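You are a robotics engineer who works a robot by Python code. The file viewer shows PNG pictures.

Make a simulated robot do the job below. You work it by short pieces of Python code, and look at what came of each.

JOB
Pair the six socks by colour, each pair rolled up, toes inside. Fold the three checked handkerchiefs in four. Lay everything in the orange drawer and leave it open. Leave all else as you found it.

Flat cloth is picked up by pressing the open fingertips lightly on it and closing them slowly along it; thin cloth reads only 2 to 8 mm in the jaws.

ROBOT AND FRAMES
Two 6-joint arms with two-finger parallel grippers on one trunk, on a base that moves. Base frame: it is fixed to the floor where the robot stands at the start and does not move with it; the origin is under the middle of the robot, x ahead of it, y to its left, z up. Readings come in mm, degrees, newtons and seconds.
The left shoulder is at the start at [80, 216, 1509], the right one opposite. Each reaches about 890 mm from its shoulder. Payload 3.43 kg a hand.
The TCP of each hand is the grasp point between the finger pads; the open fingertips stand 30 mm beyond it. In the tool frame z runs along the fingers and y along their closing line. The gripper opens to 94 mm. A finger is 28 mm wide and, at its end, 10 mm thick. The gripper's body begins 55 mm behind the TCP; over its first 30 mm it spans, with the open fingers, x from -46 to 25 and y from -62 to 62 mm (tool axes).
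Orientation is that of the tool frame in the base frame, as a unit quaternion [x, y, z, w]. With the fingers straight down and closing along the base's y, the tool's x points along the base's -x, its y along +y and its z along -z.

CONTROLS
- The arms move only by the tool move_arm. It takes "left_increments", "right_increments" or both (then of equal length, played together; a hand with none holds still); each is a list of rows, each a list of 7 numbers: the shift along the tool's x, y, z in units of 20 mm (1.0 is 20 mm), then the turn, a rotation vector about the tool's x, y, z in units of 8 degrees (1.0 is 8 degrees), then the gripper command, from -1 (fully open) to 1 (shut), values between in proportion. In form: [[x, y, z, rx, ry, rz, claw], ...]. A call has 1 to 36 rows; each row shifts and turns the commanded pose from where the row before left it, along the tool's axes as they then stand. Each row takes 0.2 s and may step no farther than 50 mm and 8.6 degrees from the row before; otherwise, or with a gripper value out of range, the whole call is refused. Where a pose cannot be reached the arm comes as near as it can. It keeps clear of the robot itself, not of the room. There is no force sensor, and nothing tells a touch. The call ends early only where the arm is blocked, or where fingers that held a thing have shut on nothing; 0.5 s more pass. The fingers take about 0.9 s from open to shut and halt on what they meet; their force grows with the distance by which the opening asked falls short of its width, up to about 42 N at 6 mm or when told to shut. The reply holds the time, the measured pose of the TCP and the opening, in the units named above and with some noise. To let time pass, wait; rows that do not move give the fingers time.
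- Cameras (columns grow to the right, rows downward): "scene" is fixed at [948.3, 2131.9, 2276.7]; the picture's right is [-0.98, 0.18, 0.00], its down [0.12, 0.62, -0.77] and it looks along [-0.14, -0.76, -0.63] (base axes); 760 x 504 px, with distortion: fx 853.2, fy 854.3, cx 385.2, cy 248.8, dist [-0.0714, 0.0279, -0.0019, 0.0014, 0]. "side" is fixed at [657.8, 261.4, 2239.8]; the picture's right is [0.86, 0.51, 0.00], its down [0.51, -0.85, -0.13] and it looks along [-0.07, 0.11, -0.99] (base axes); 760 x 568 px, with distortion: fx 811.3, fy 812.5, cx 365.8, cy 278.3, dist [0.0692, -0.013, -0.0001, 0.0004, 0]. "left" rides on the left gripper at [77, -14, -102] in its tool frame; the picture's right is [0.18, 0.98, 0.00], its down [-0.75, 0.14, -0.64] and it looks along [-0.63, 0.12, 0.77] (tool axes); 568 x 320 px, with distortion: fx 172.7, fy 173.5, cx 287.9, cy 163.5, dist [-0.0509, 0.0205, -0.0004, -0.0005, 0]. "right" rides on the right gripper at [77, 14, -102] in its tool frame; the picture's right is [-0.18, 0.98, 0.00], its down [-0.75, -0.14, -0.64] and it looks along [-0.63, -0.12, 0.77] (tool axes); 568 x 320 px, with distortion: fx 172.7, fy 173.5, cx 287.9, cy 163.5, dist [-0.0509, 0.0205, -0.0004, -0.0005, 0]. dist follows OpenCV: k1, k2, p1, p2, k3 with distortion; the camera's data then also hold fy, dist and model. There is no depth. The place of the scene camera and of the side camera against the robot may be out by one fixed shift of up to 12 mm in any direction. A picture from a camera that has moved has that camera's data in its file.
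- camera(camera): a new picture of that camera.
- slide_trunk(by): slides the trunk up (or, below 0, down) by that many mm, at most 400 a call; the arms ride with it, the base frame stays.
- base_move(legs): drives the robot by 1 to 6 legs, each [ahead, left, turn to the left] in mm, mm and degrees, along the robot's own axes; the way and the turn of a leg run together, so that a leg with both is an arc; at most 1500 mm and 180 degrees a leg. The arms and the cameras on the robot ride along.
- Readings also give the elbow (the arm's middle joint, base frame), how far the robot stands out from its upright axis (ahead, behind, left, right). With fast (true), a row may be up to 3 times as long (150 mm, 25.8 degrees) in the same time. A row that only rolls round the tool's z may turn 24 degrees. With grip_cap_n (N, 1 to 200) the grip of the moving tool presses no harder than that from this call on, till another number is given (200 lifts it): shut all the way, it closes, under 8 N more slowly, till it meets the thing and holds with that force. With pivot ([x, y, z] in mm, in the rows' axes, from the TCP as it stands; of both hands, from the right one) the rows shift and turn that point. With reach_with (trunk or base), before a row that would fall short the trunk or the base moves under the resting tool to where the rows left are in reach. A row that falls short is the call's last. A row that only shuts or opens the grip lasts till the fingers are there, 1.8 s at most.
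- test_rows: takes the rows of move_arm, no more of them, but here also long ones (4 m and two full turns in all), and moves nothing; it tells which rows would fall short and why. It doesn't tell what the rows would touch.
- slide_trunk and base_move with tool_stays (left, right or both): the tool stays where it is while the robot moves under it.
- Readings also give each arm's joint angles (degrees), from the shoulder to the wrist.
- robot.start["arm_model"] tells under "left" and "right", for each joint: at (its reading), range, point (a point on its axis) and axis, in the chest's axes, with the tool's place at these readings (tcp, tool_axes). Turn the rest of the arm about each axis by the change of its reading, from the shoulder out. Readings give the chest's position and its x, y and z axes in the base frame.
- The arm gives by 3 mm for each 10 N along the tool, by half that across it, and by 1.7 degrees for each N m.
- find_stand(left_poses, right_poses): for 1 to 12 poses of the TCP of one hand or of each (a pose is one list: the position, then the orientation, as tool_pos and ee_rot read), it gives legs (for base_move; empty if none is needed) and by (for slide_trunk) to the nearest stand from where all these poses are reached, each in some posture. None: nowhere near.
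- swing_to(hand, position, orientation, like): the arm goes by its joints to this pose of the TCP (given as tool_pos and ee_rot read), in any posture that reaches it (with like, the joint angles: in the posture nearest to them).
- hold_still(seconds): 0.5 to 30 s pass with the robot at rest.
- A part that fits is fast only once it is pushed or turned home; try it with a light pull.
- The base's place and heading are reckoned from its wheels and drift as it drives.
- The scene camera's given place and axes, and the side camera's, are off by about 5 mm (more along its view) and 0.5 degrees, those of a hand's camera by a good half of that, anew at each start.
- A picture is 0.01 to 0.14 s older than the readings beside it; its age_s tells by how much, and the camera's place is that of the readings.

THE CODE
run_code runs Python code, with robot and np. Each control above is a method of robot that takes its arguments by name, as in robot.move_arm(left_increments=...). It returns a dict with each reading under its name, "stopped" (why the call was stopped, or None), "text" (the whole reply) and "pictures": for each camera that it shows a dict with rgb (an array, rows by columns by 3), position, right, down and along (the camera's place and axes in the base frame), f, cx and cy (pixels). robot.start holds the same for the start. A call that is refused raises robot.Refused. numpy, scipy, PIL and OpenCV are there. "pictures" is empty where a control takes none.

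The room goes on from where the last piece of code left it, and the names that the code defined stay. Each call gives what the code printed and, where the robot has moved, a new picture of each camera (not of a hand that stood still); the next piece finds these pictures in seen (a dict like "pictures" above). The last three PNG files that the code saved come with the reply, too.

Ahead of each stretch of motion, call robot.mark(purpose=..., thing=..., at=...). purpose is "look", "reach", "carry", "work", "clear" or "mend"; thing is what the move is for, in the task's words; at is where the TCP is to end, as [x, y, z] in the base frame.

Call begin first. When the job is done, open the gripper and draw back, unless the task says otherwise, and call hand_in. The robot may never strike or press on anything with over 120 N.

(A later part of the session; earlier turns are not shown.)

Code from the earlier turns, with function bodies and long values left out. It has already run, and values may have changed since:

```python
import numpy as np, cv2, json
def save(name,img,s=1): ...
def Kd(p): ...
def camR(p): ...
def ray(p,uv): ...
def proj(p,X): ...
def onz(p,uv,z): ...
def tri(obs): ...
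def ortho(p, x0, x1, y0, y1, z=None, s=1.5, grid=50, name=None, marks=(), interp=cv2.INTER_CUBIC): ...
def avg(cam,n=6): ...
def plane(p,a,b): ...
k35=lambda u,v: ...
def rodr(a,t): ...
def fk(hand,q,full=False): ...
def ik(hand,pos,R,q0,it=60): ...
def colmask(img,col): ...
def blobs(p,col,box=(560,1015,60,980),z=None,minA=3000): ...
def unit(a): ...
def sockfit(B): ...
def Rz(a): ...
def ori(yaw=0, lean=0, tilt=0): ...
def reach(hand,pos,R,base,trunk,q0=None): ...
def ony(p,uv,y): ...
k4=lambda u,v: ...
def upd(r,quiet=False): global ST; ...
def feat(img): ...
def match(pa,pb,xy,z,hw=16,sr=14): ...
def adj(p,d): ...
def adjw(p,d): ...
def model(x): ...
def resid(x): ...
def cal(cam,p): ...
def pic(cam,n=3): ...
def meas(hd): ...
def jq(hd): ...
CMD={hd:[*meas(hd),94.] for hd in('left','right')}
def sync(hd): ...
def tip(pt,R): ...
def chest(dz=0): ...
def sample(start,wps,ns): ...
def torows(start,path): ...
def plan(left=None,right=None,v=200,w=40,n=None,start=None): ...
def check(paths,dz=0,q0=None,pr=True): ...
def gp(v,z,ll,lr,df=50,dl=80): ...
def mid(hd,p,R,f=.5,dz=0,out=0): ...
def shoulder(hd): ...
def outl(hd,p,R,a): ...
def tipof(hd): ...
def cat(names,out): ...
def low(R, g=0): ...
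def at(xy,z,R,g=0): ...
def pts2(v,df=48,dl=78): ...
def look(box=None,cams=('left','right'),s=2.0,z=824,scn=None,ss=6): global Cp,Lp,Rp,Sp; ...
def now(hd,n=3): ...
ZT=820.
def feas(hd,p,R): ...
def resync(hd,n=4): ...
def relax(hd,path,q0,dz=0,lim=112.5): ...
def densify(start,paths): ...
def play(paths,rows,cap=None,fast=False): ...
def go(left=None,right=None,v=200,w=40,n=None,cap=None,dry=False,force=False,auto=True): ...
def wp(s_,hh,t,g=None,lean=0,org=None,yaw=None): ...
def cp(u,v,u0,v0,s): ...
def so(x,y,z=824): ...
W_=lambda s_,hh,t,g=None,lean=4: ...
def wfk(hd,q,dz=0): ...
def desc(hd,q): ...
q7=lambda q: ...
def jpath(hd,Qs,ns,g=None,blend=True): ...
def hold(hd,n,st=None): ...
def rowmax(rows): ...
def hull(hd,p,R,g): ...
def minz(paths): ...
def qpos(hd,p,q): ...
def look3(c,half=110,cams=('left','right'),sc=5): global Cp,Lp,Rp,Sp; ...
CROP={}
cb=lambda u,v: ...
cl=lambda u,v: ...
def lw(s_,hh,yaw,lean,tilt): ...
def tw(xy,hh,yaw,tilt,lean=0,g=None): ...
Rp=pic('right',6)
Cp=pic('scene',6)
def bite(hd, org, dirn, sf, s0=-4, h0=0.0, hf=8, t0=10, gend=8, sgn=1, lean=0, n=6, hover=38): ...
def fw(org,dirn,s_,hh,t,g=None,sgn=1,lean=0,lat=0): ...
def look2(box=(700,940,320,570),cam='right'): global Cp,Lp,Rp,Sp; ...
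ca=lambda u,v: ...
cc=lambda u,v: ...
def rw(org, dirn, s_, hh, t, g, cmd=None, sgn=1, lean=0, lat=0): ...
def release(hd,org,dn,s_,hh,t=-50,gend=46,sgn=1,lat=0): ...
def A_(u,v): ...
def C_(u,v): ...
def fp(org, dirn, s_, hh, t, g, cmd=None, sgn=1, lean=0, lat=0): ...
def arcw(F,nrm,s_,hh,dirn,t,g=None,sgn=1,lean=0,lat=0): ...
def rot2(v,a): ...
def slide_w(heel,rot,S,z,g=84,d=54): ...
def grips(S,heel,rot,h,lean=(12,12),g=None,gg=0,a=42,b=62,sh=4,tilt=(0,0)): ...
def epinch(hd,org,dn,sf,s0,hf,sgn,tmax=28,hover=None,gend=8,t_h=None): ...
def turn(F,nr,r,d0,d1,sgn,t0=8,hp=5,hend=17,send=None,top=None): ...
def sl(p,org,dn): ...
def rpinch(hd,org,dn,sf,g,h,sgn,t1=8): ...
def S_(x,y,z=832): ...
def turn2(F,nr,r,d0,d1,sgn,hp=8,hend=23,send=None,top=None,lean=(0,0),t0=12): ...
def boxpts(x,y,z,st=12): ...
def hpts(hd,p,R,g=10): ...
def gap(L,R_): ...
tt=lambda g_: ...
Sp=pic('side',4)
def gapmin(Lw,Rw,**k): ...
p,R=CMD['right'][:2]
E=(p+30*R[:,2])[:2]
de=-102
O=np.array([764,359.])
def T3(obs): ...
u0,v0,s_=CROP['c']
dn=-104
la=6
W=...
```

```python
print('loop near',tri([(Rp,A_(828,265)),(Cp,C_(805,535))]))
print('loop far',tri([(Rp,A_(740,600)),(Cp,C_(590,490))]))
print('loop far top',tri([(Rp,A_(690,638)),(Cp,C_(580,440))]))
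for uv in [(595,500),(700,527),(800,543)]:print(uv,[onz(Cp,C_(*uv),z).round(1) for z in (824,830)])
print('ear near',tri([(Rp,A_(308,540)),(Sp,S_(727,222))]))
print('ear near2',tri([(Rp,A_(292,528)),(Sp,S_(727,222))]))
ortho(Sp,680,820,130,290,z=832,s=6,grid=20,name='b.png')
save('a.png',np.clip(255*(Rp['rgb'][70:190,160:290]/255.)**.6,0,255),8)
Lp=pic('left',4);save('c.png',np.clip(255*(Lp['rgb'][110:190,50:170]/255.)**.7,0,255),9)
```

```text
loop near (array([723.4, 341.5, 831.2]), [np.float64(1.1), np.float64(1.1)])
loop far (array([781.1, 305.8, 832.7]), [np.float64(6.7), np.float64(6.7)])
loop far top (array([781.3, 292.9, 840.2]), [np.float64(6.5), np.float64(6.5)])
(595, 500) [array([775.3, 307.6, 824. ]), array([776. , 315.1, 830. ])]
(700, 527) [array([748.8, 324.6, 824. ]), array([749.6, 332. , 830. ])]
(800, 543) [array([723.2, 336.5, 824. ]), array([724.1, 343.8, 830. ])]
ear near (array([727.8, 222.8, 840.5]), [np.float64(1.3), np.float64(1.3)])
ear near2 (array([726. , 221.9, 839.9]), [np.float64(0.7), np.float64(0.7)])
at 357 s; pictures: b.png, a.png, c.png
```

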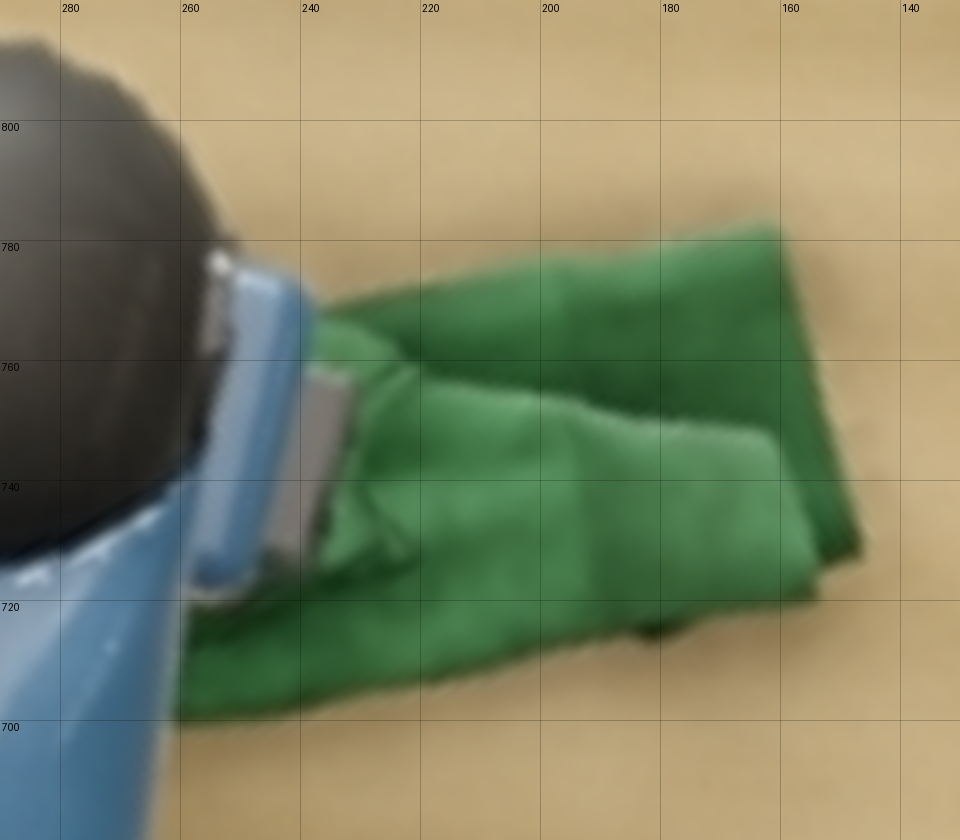

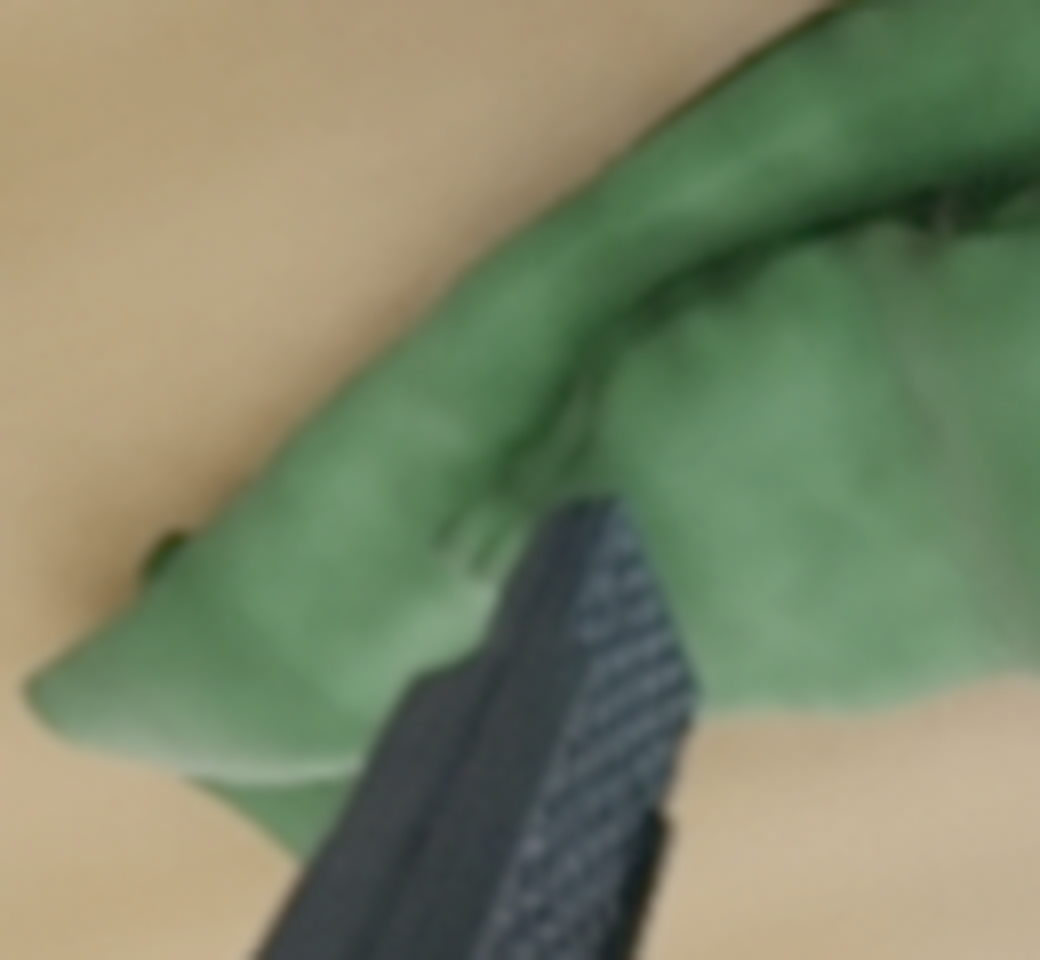

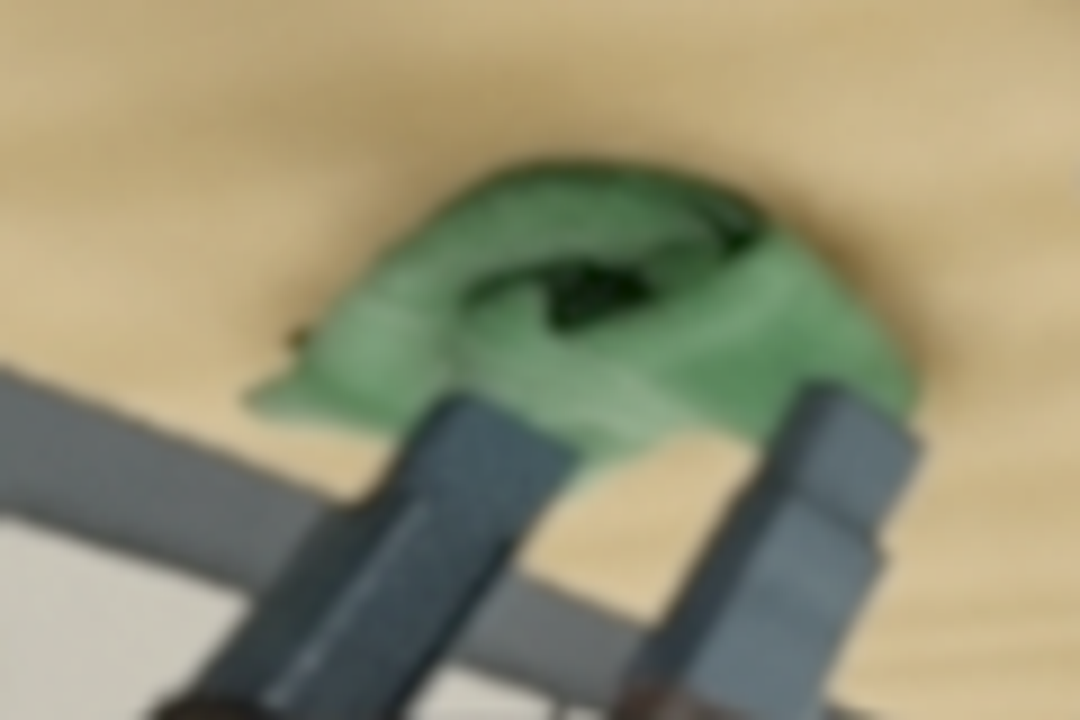

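```python
robot.mark(purpose='work',thing='green pair of socks',at=[746,272,863])
O=np.array([751,328.]);dn=-95
def hw(g,hf,hr=12,s=31,cmd=None,lat=0):return rw(O,dn,s,hr,np.degrees(np.arcsin((hf-hr)/g)),g,cmd,-1,lat=lat)
go(right=[hw(77,31,30),hw(77,12.5,10.5)],n=[2,2])
go(right=[hw(66,14.5,10.5),hw(52,15,10.5)],n=[1,2])
look2((680,860,120,380),'right')
save('a.png',np.clip(255*(Rp['rgb'][40:190,160:360]/255.)**.6,0,255),6);CROP['a']=(160,40,6)
Lp=pic('left',4);save('c.png',np.clip(255*(Lp['rgb'][110:190,50:170]/255.)**.7,0,255),9)
```

```text
right rows 4 err 0.3@1 qmin [   8.   24.   82.   -2. -109.   -7.] qmax [  10.   25.   84.   -0. -105.   -0.] dq 6.0 elbowz 1017
  right t 358.7 [744.  259.1 862.4] dev [-1.  -0.5  0.9] rot 0.5 open 75.8 q [  10.   24.   82.   -2. -106.   -6.] chest z 1333.1
right rows 3 err 0.2@0 qmin [   7.   24.   82.   -5. -105.   -5.] qmax [   8.   24.   82.   -4. -105.   -4.] dq 1.0 elbowz 1016
  right t 359.8 [745.5 272.8 863.4] dev [-0.8 -1.1  0.8] rot 0.4 open 50.1 q [   7.   24.   82.   -5. -106.   -4.] chest z 1333.1
at 360 s; pictures: scene, right, side, b.png, a.png, c.png
```

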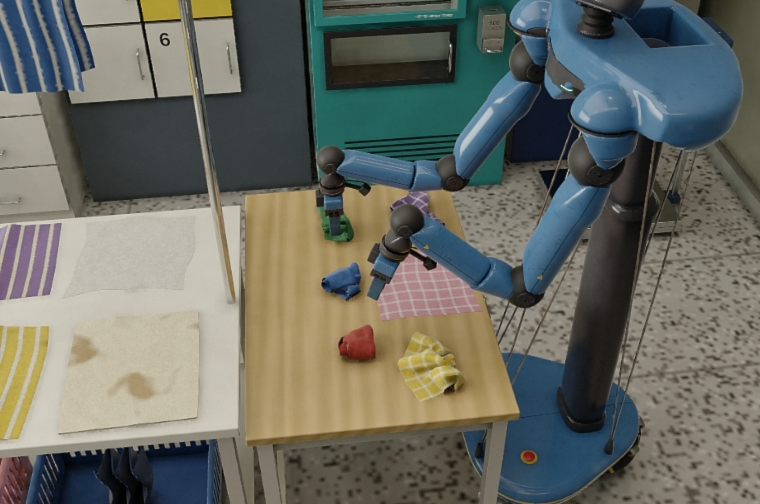

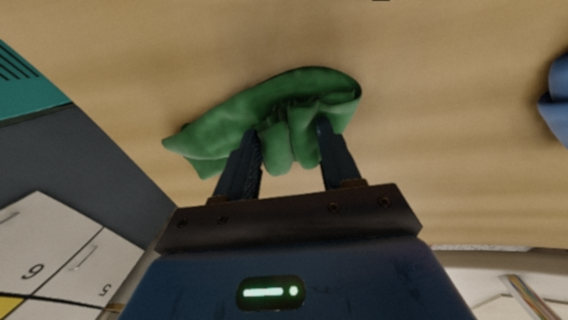

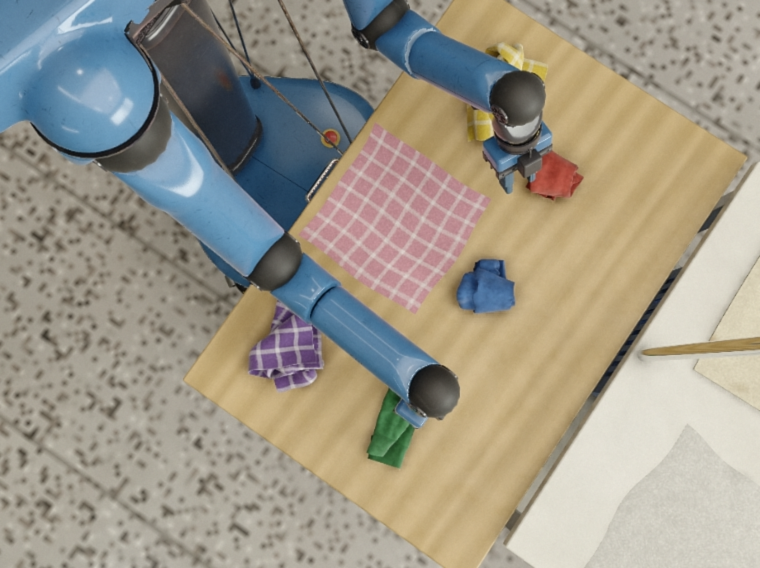

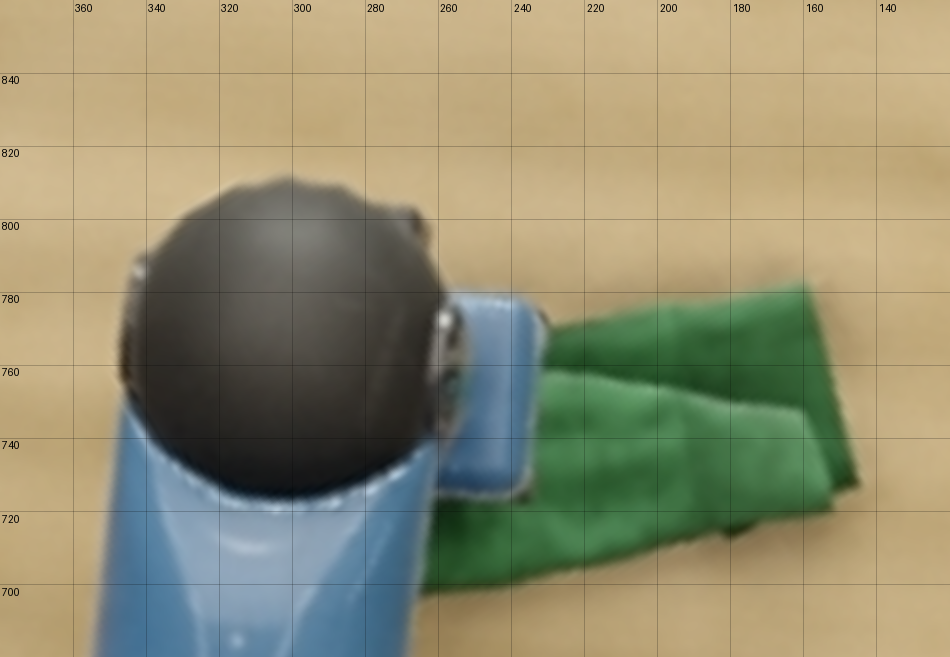

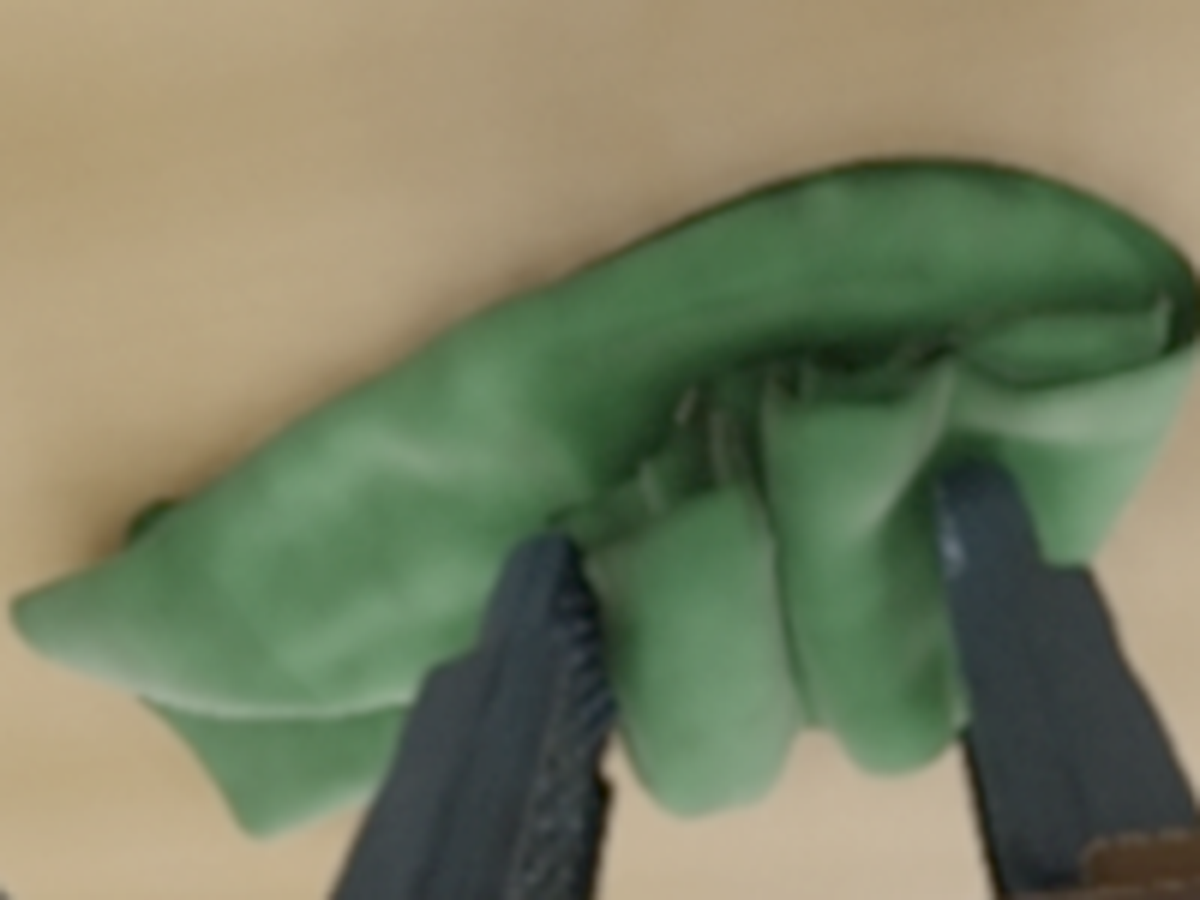

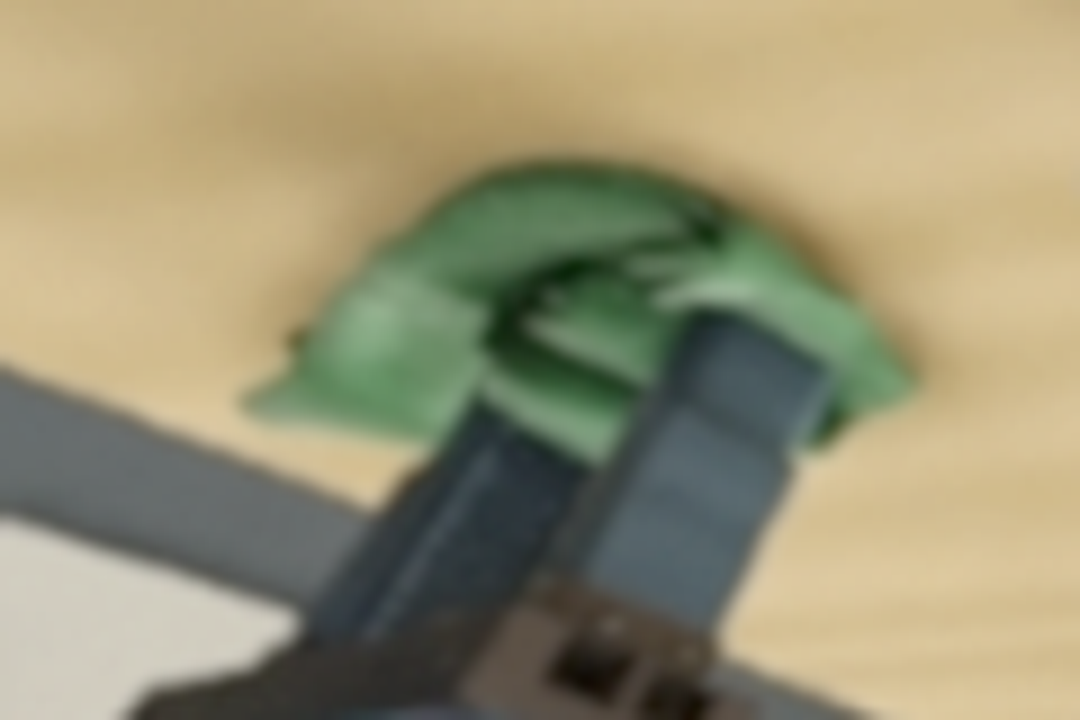

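```python
robot.mark(purpose='mend',thing='green pair of socks',at=[745,265,870])
go(right=[fp(O,dn,83,16,-10,52,None,-1),fp(O,dn,83,17,-18,52,None,-1)],n=[2,1])
def lookg():
    global Lp
    look2((680,860,120,380),'right')
    save('a.png',np.clip(255*(Rp['rgb'][40:190,170:380]/255.)**.6,0,255),6);CROP['a']=(170,40,6)
    Lp=pic('left',4);save('d.png',np.clip(255*(Lp['rgb'][110:190,50:170]/255.)**.7,0,255),9)
    save('a.png',np.clip(255*(Rp['rgb'][40:190,170:380]/255.)**.6,0,255),6)
lookg()
```

```text
right rows 3 err 0.0@2 qmin [  10.   24.   79.    3. -108.   -8.] qmax [  17.   26.   82.   18. -106.   -6.] dq 8.0 elbowz 1018
  right t 361.0 [744.1 259.7 874.2] dev [-1.  -1.   0.6] rot 0.5 open 50.1 q [  17.   26.   79.   18. -109.   -8.] chest z 1333.1
at 361 s; pictures: scene, right, side, c.png, d.png, a.png
```

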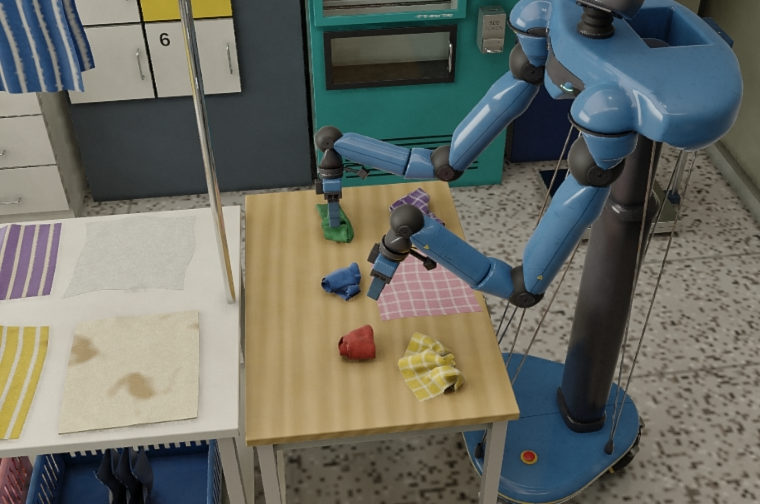

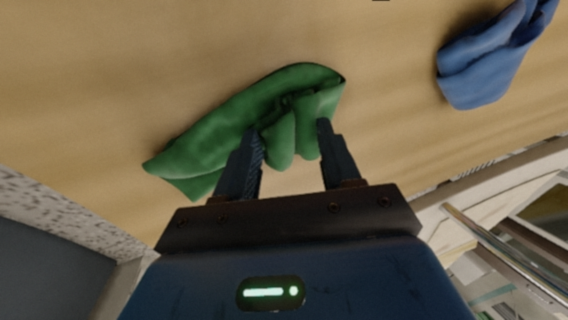

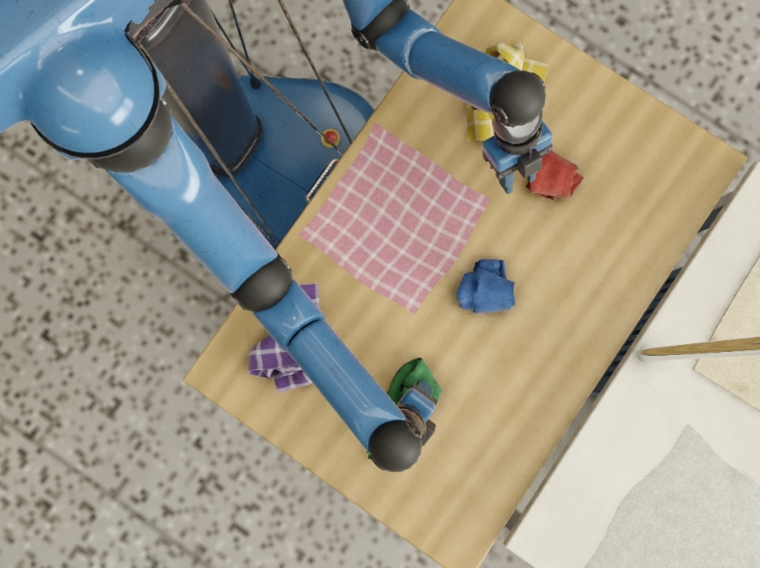

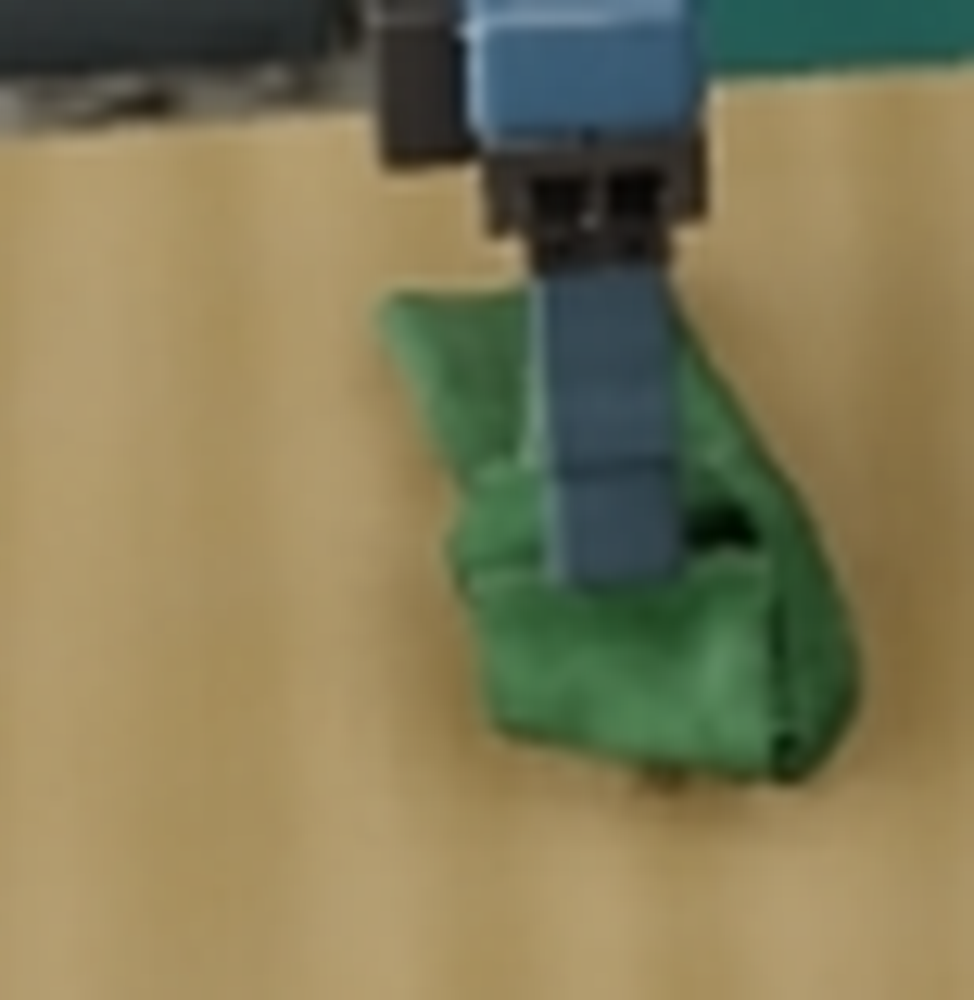

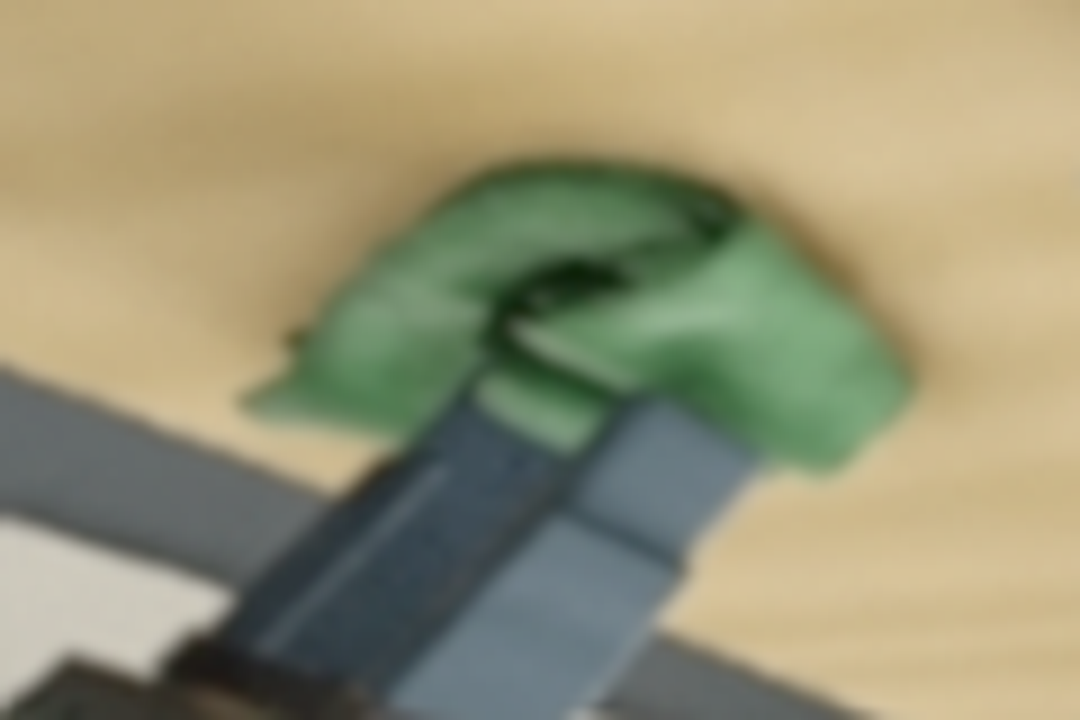

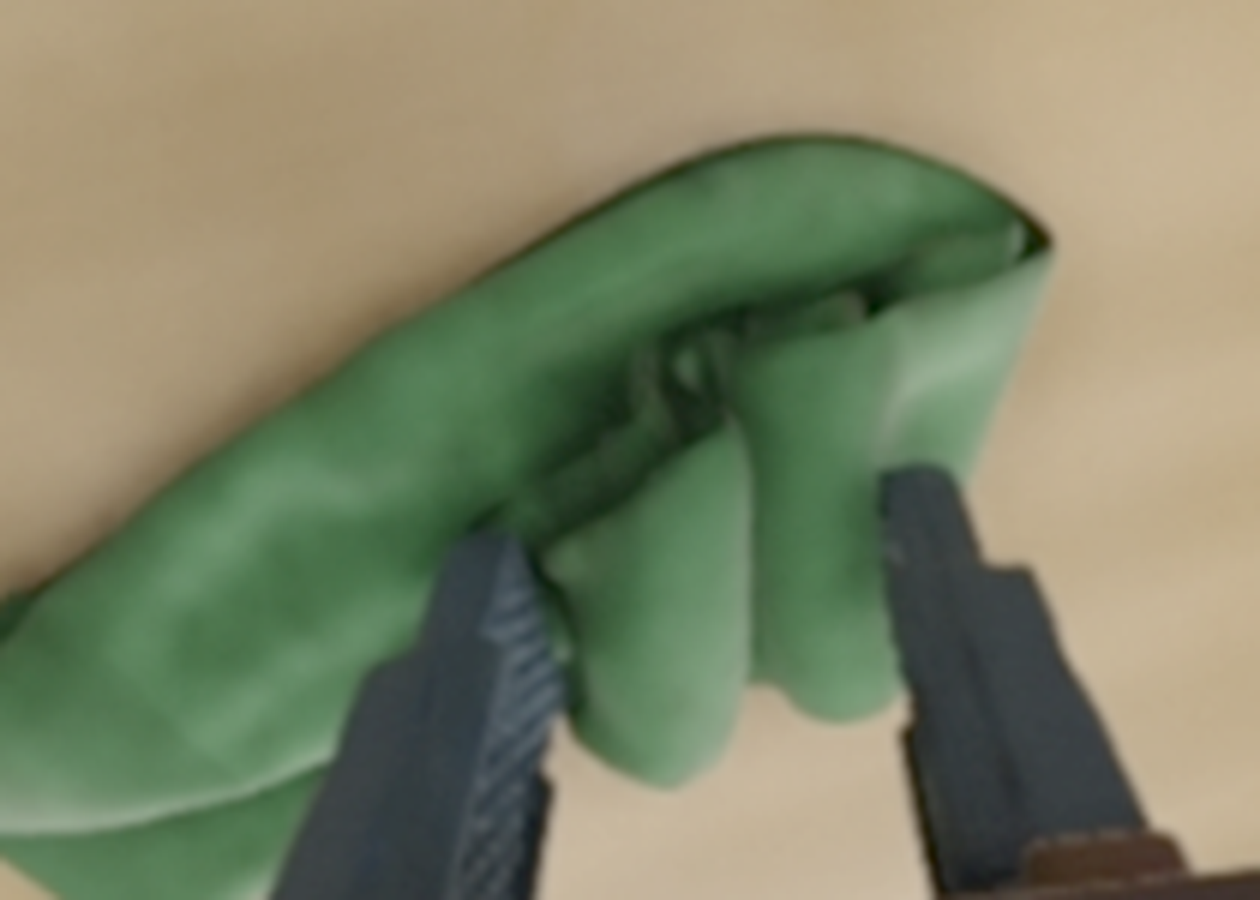

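```python
D_=lambda u,v:cp(u,v,50,110,9)
print('rear ridge near',T3([(Lp,D_(510,322)),(Cp,C_(765,555))]))
print('rear ridge near b',T3([(Lp,D_(510,322)),(Rp,A_(850,325))]))
print('rear ridge near c',T3([(Cp,C_(765,555)),(Rp,A_(850,325))]))
print('rear ridge far',T3([(Cp,C_(470,578)),(Rp,A_(840,720))]))
print('front ridge near',T3([(Lp,D_(478,385)),(Rp,A_(730,420))]))
print('front ridge far',T3([(Cp,C_(478,468)),(Rp,A_(670,788))]))
print('loop near',T3([(Cp,C_(772,770)),(Rp,A_(1052,250)),(Lp,D_(755,222))]))
ortho(Sp,680,820,200,370,z=840,s=6,grid=20,name='b.png')
```

```text
rear ridge near (array([713.3, 287.6, 849.8]), (43.5, -34.1), 'h 30', [np.float64(1.1), np.float64(1.1)])
rear ridge near b (array([711.9, 294.9, 854.5]), (36.4, -36.1), 'h 35', [np.float64(1.5), np.float64(1.5)])
rear ridge near c (array([714.2, 295.2, 854.2]), (35.9, -33.8), 'h 34', [np.float64(0.6), np.float64(0.6)])
rear ridge far (array([777.6, 283. , 848.2]), (42.5, 30.4), 'h 28', [np.float64(0.1), np.float64(0.1)])
front ridge near (array([717.2, 276.1, 860.7]), (54.6, -29.2), 'h 41', [np.float64(0.7), np.float64(0.7)])
front ridge far (array([771.5, 252.5, 854.1]), (73.4, 27.0), 'h 34', [np.float64(0.0), np.float64(0.0)])
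loop near (array([721.5, 337.7, 830.3]), (-7.1, -30.2), 'h 10', [np.float64(1.1), np.float64(2.0), np.float64(1.0)])
at 361 s; pictures: b.png
```

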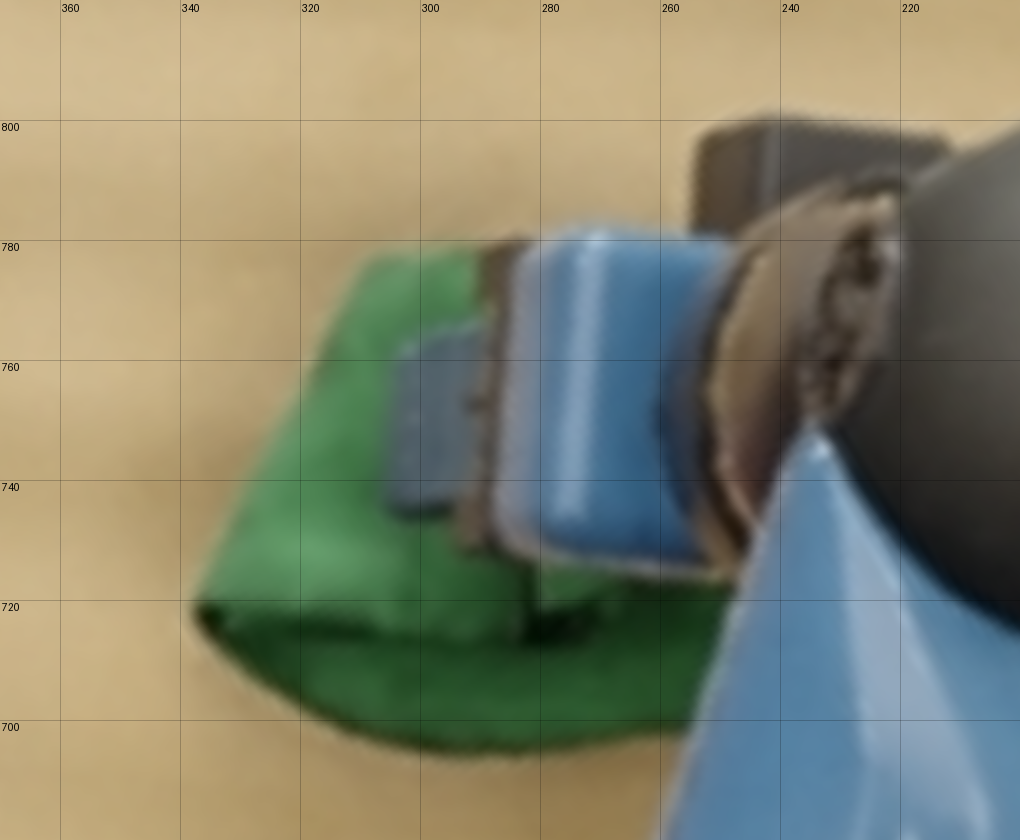

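```python
robot.mark(purpose='work',thing='green pair of socks',at=[747,279,863])
go(right=[rw(O,dn,45,34,-24,41,None,-1),rw(O,dn,46,22,-8,38,None,-1),rw(O,dn,46,11,7,38,None,-1)],n=[1,2,2])
go(right=[hw(24,14.5,11,46),hw(11,13,11.5,46,8),hw(8,12.5,12,46,0)],n=[1,1,1])
lookg()
```

```text
right rows 5 err 0.0@2 qmin [   7.   24.   76.   -7. -108.  -10.] qmax [  20.   27.   82.   24. -105.   -5.] dq 8.0 elbowz 1016
  right t 362.4 [744.5 266.9 865. ] dev [-1.2 -0.1  1.9] rot 0.3 open 36.1 q [   7.   24.   82.   -8. -106.   -5.] chest z 1333.1
right rows 3 err 0.1@0 qmin [   5.   23.   82.   -9. -106.   -4.] qmax [   7.   24.   82.   -4. -105.   -3.] dq 4.0 elbowz 1016
  right t 363.7 [745.9 279.4 863.2] dev [-0.9 -0.7  1. ] rot 0.4 open 7.9 q [   7.   24.   82.   -4. -106.   -4.] chest z 1333.1
at 364 s; pictures: scene, right, side, c.png, d.png, a.png
```

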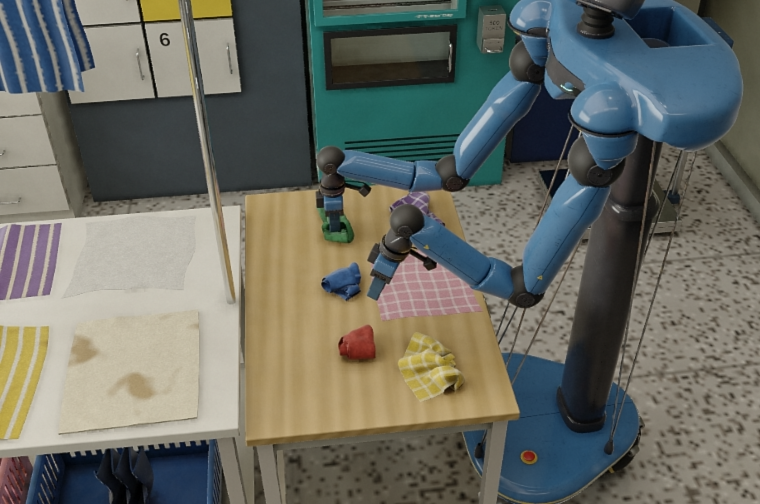

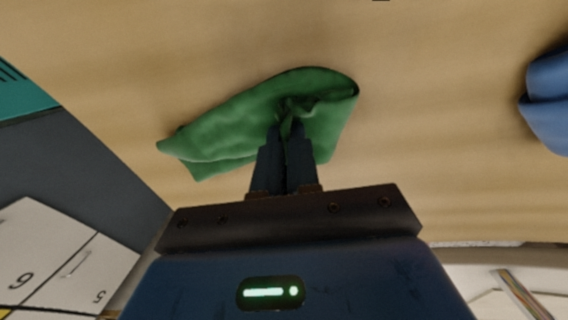

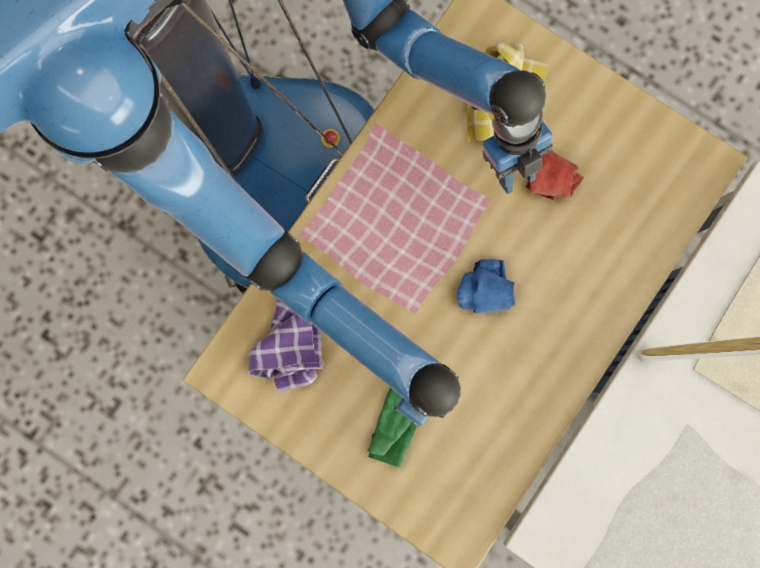

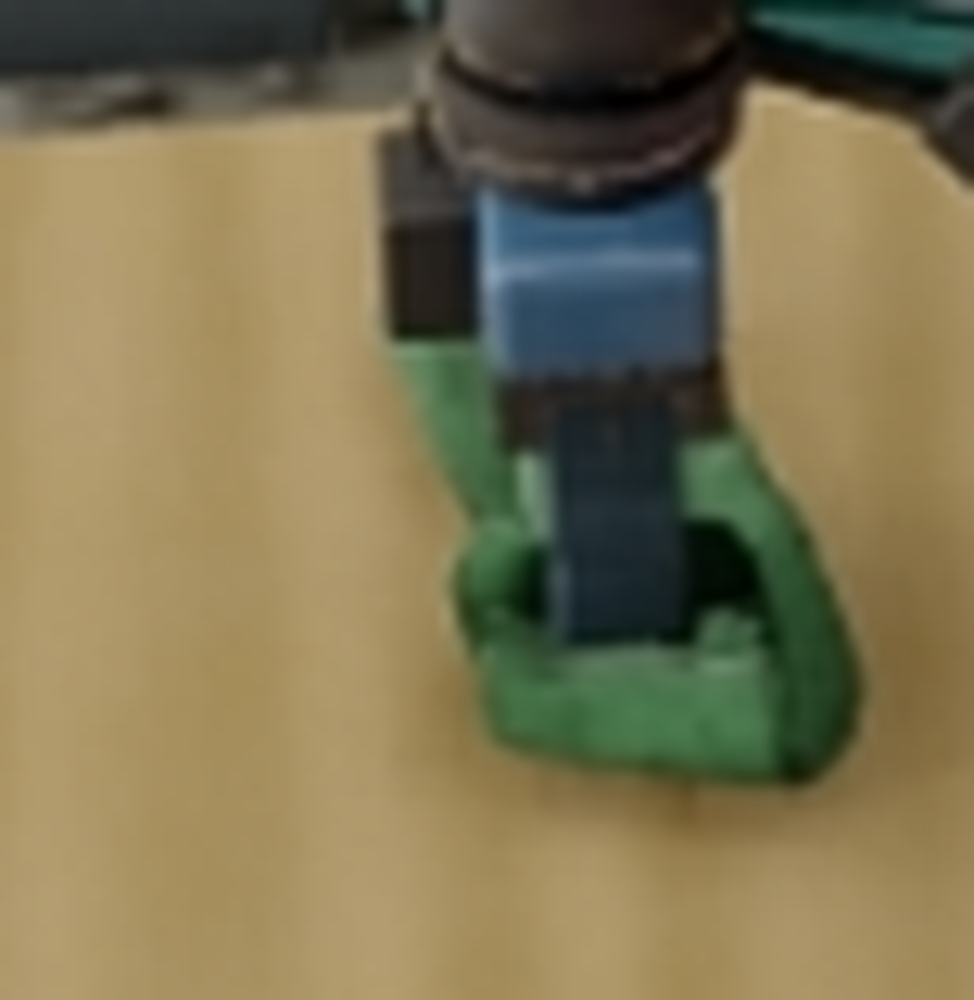

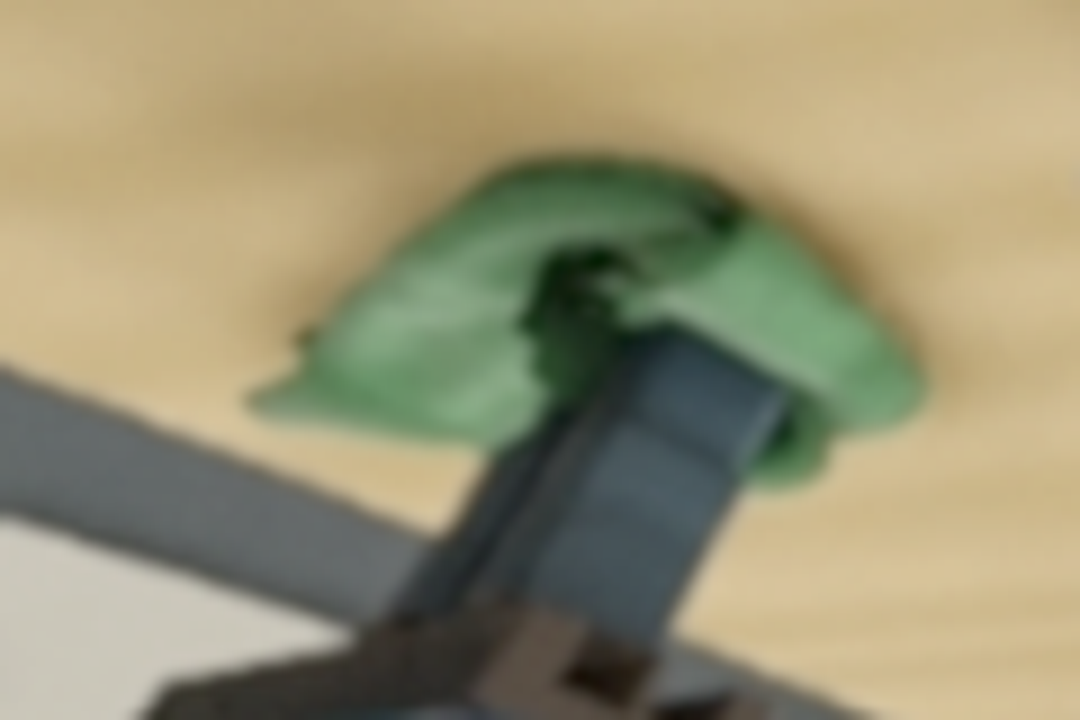

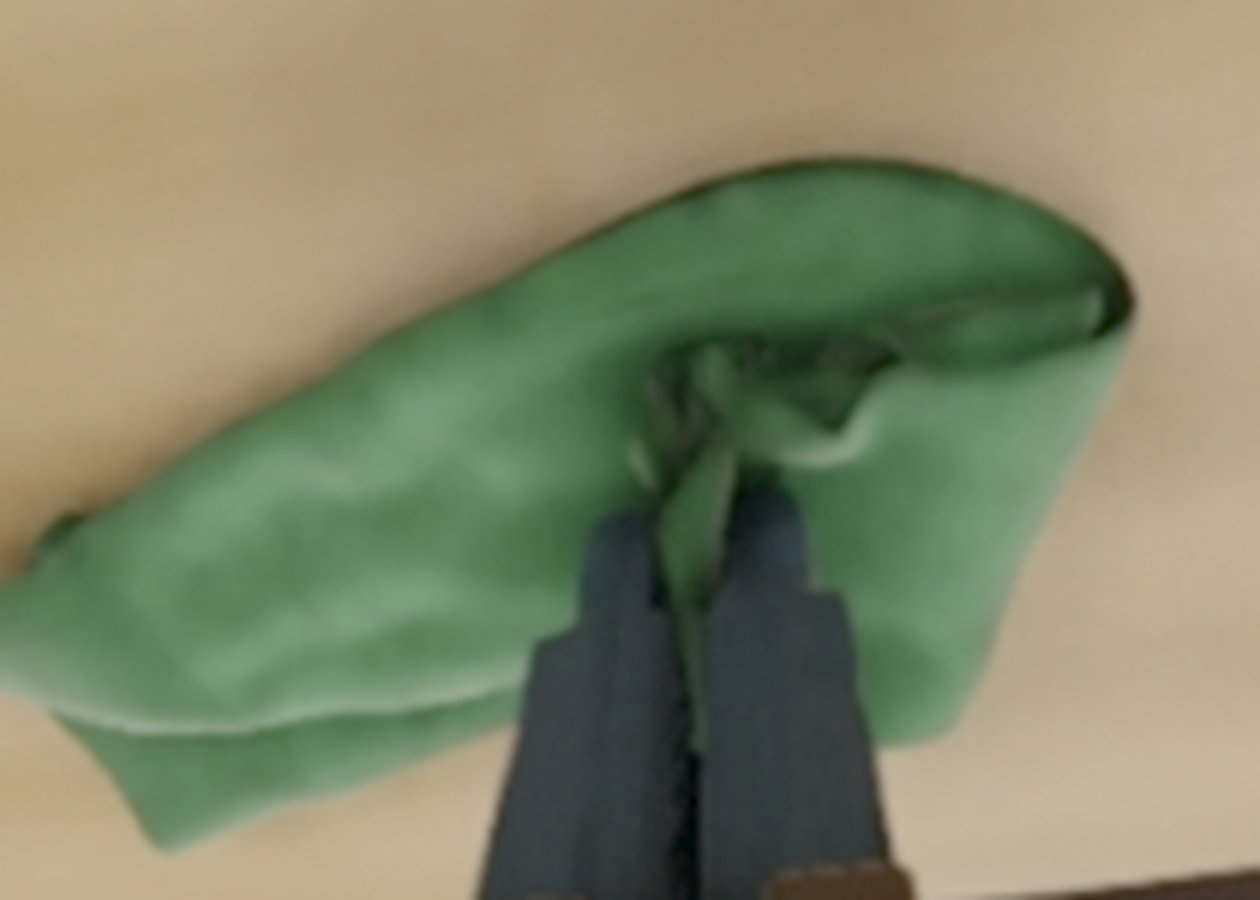

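```python
robot.mark(purpose='work',thing='green pair of socks',at=[745,266,861])
W=[fw(O,dn,46,19,-15,None,-1),fw(O,dn,42,24,-36,None,-1),fw(O,dn,39,23.5,-54,None,-1)]
go(right=W,n=[2,3,3])
look2((680,860,120,380),'right')
```

```text
right rows 9 err 0.0@8 qmin [   9.   24.   52.    3. -107.  -19.] qmax [  28.   33.   82.   50. -106.   -5.] dq 7.0 elbowz 1017
  right t 365.9 [745.1 264.1 861.8] dev [-0.4 -0.9  0.7] rot 0.1 open 5.4 q [  28.   33.   52.   50. -106.  -19.] chest z 1333.1
at 366 s; pictures: scene, right, side, a.png, b.png, c.png
```

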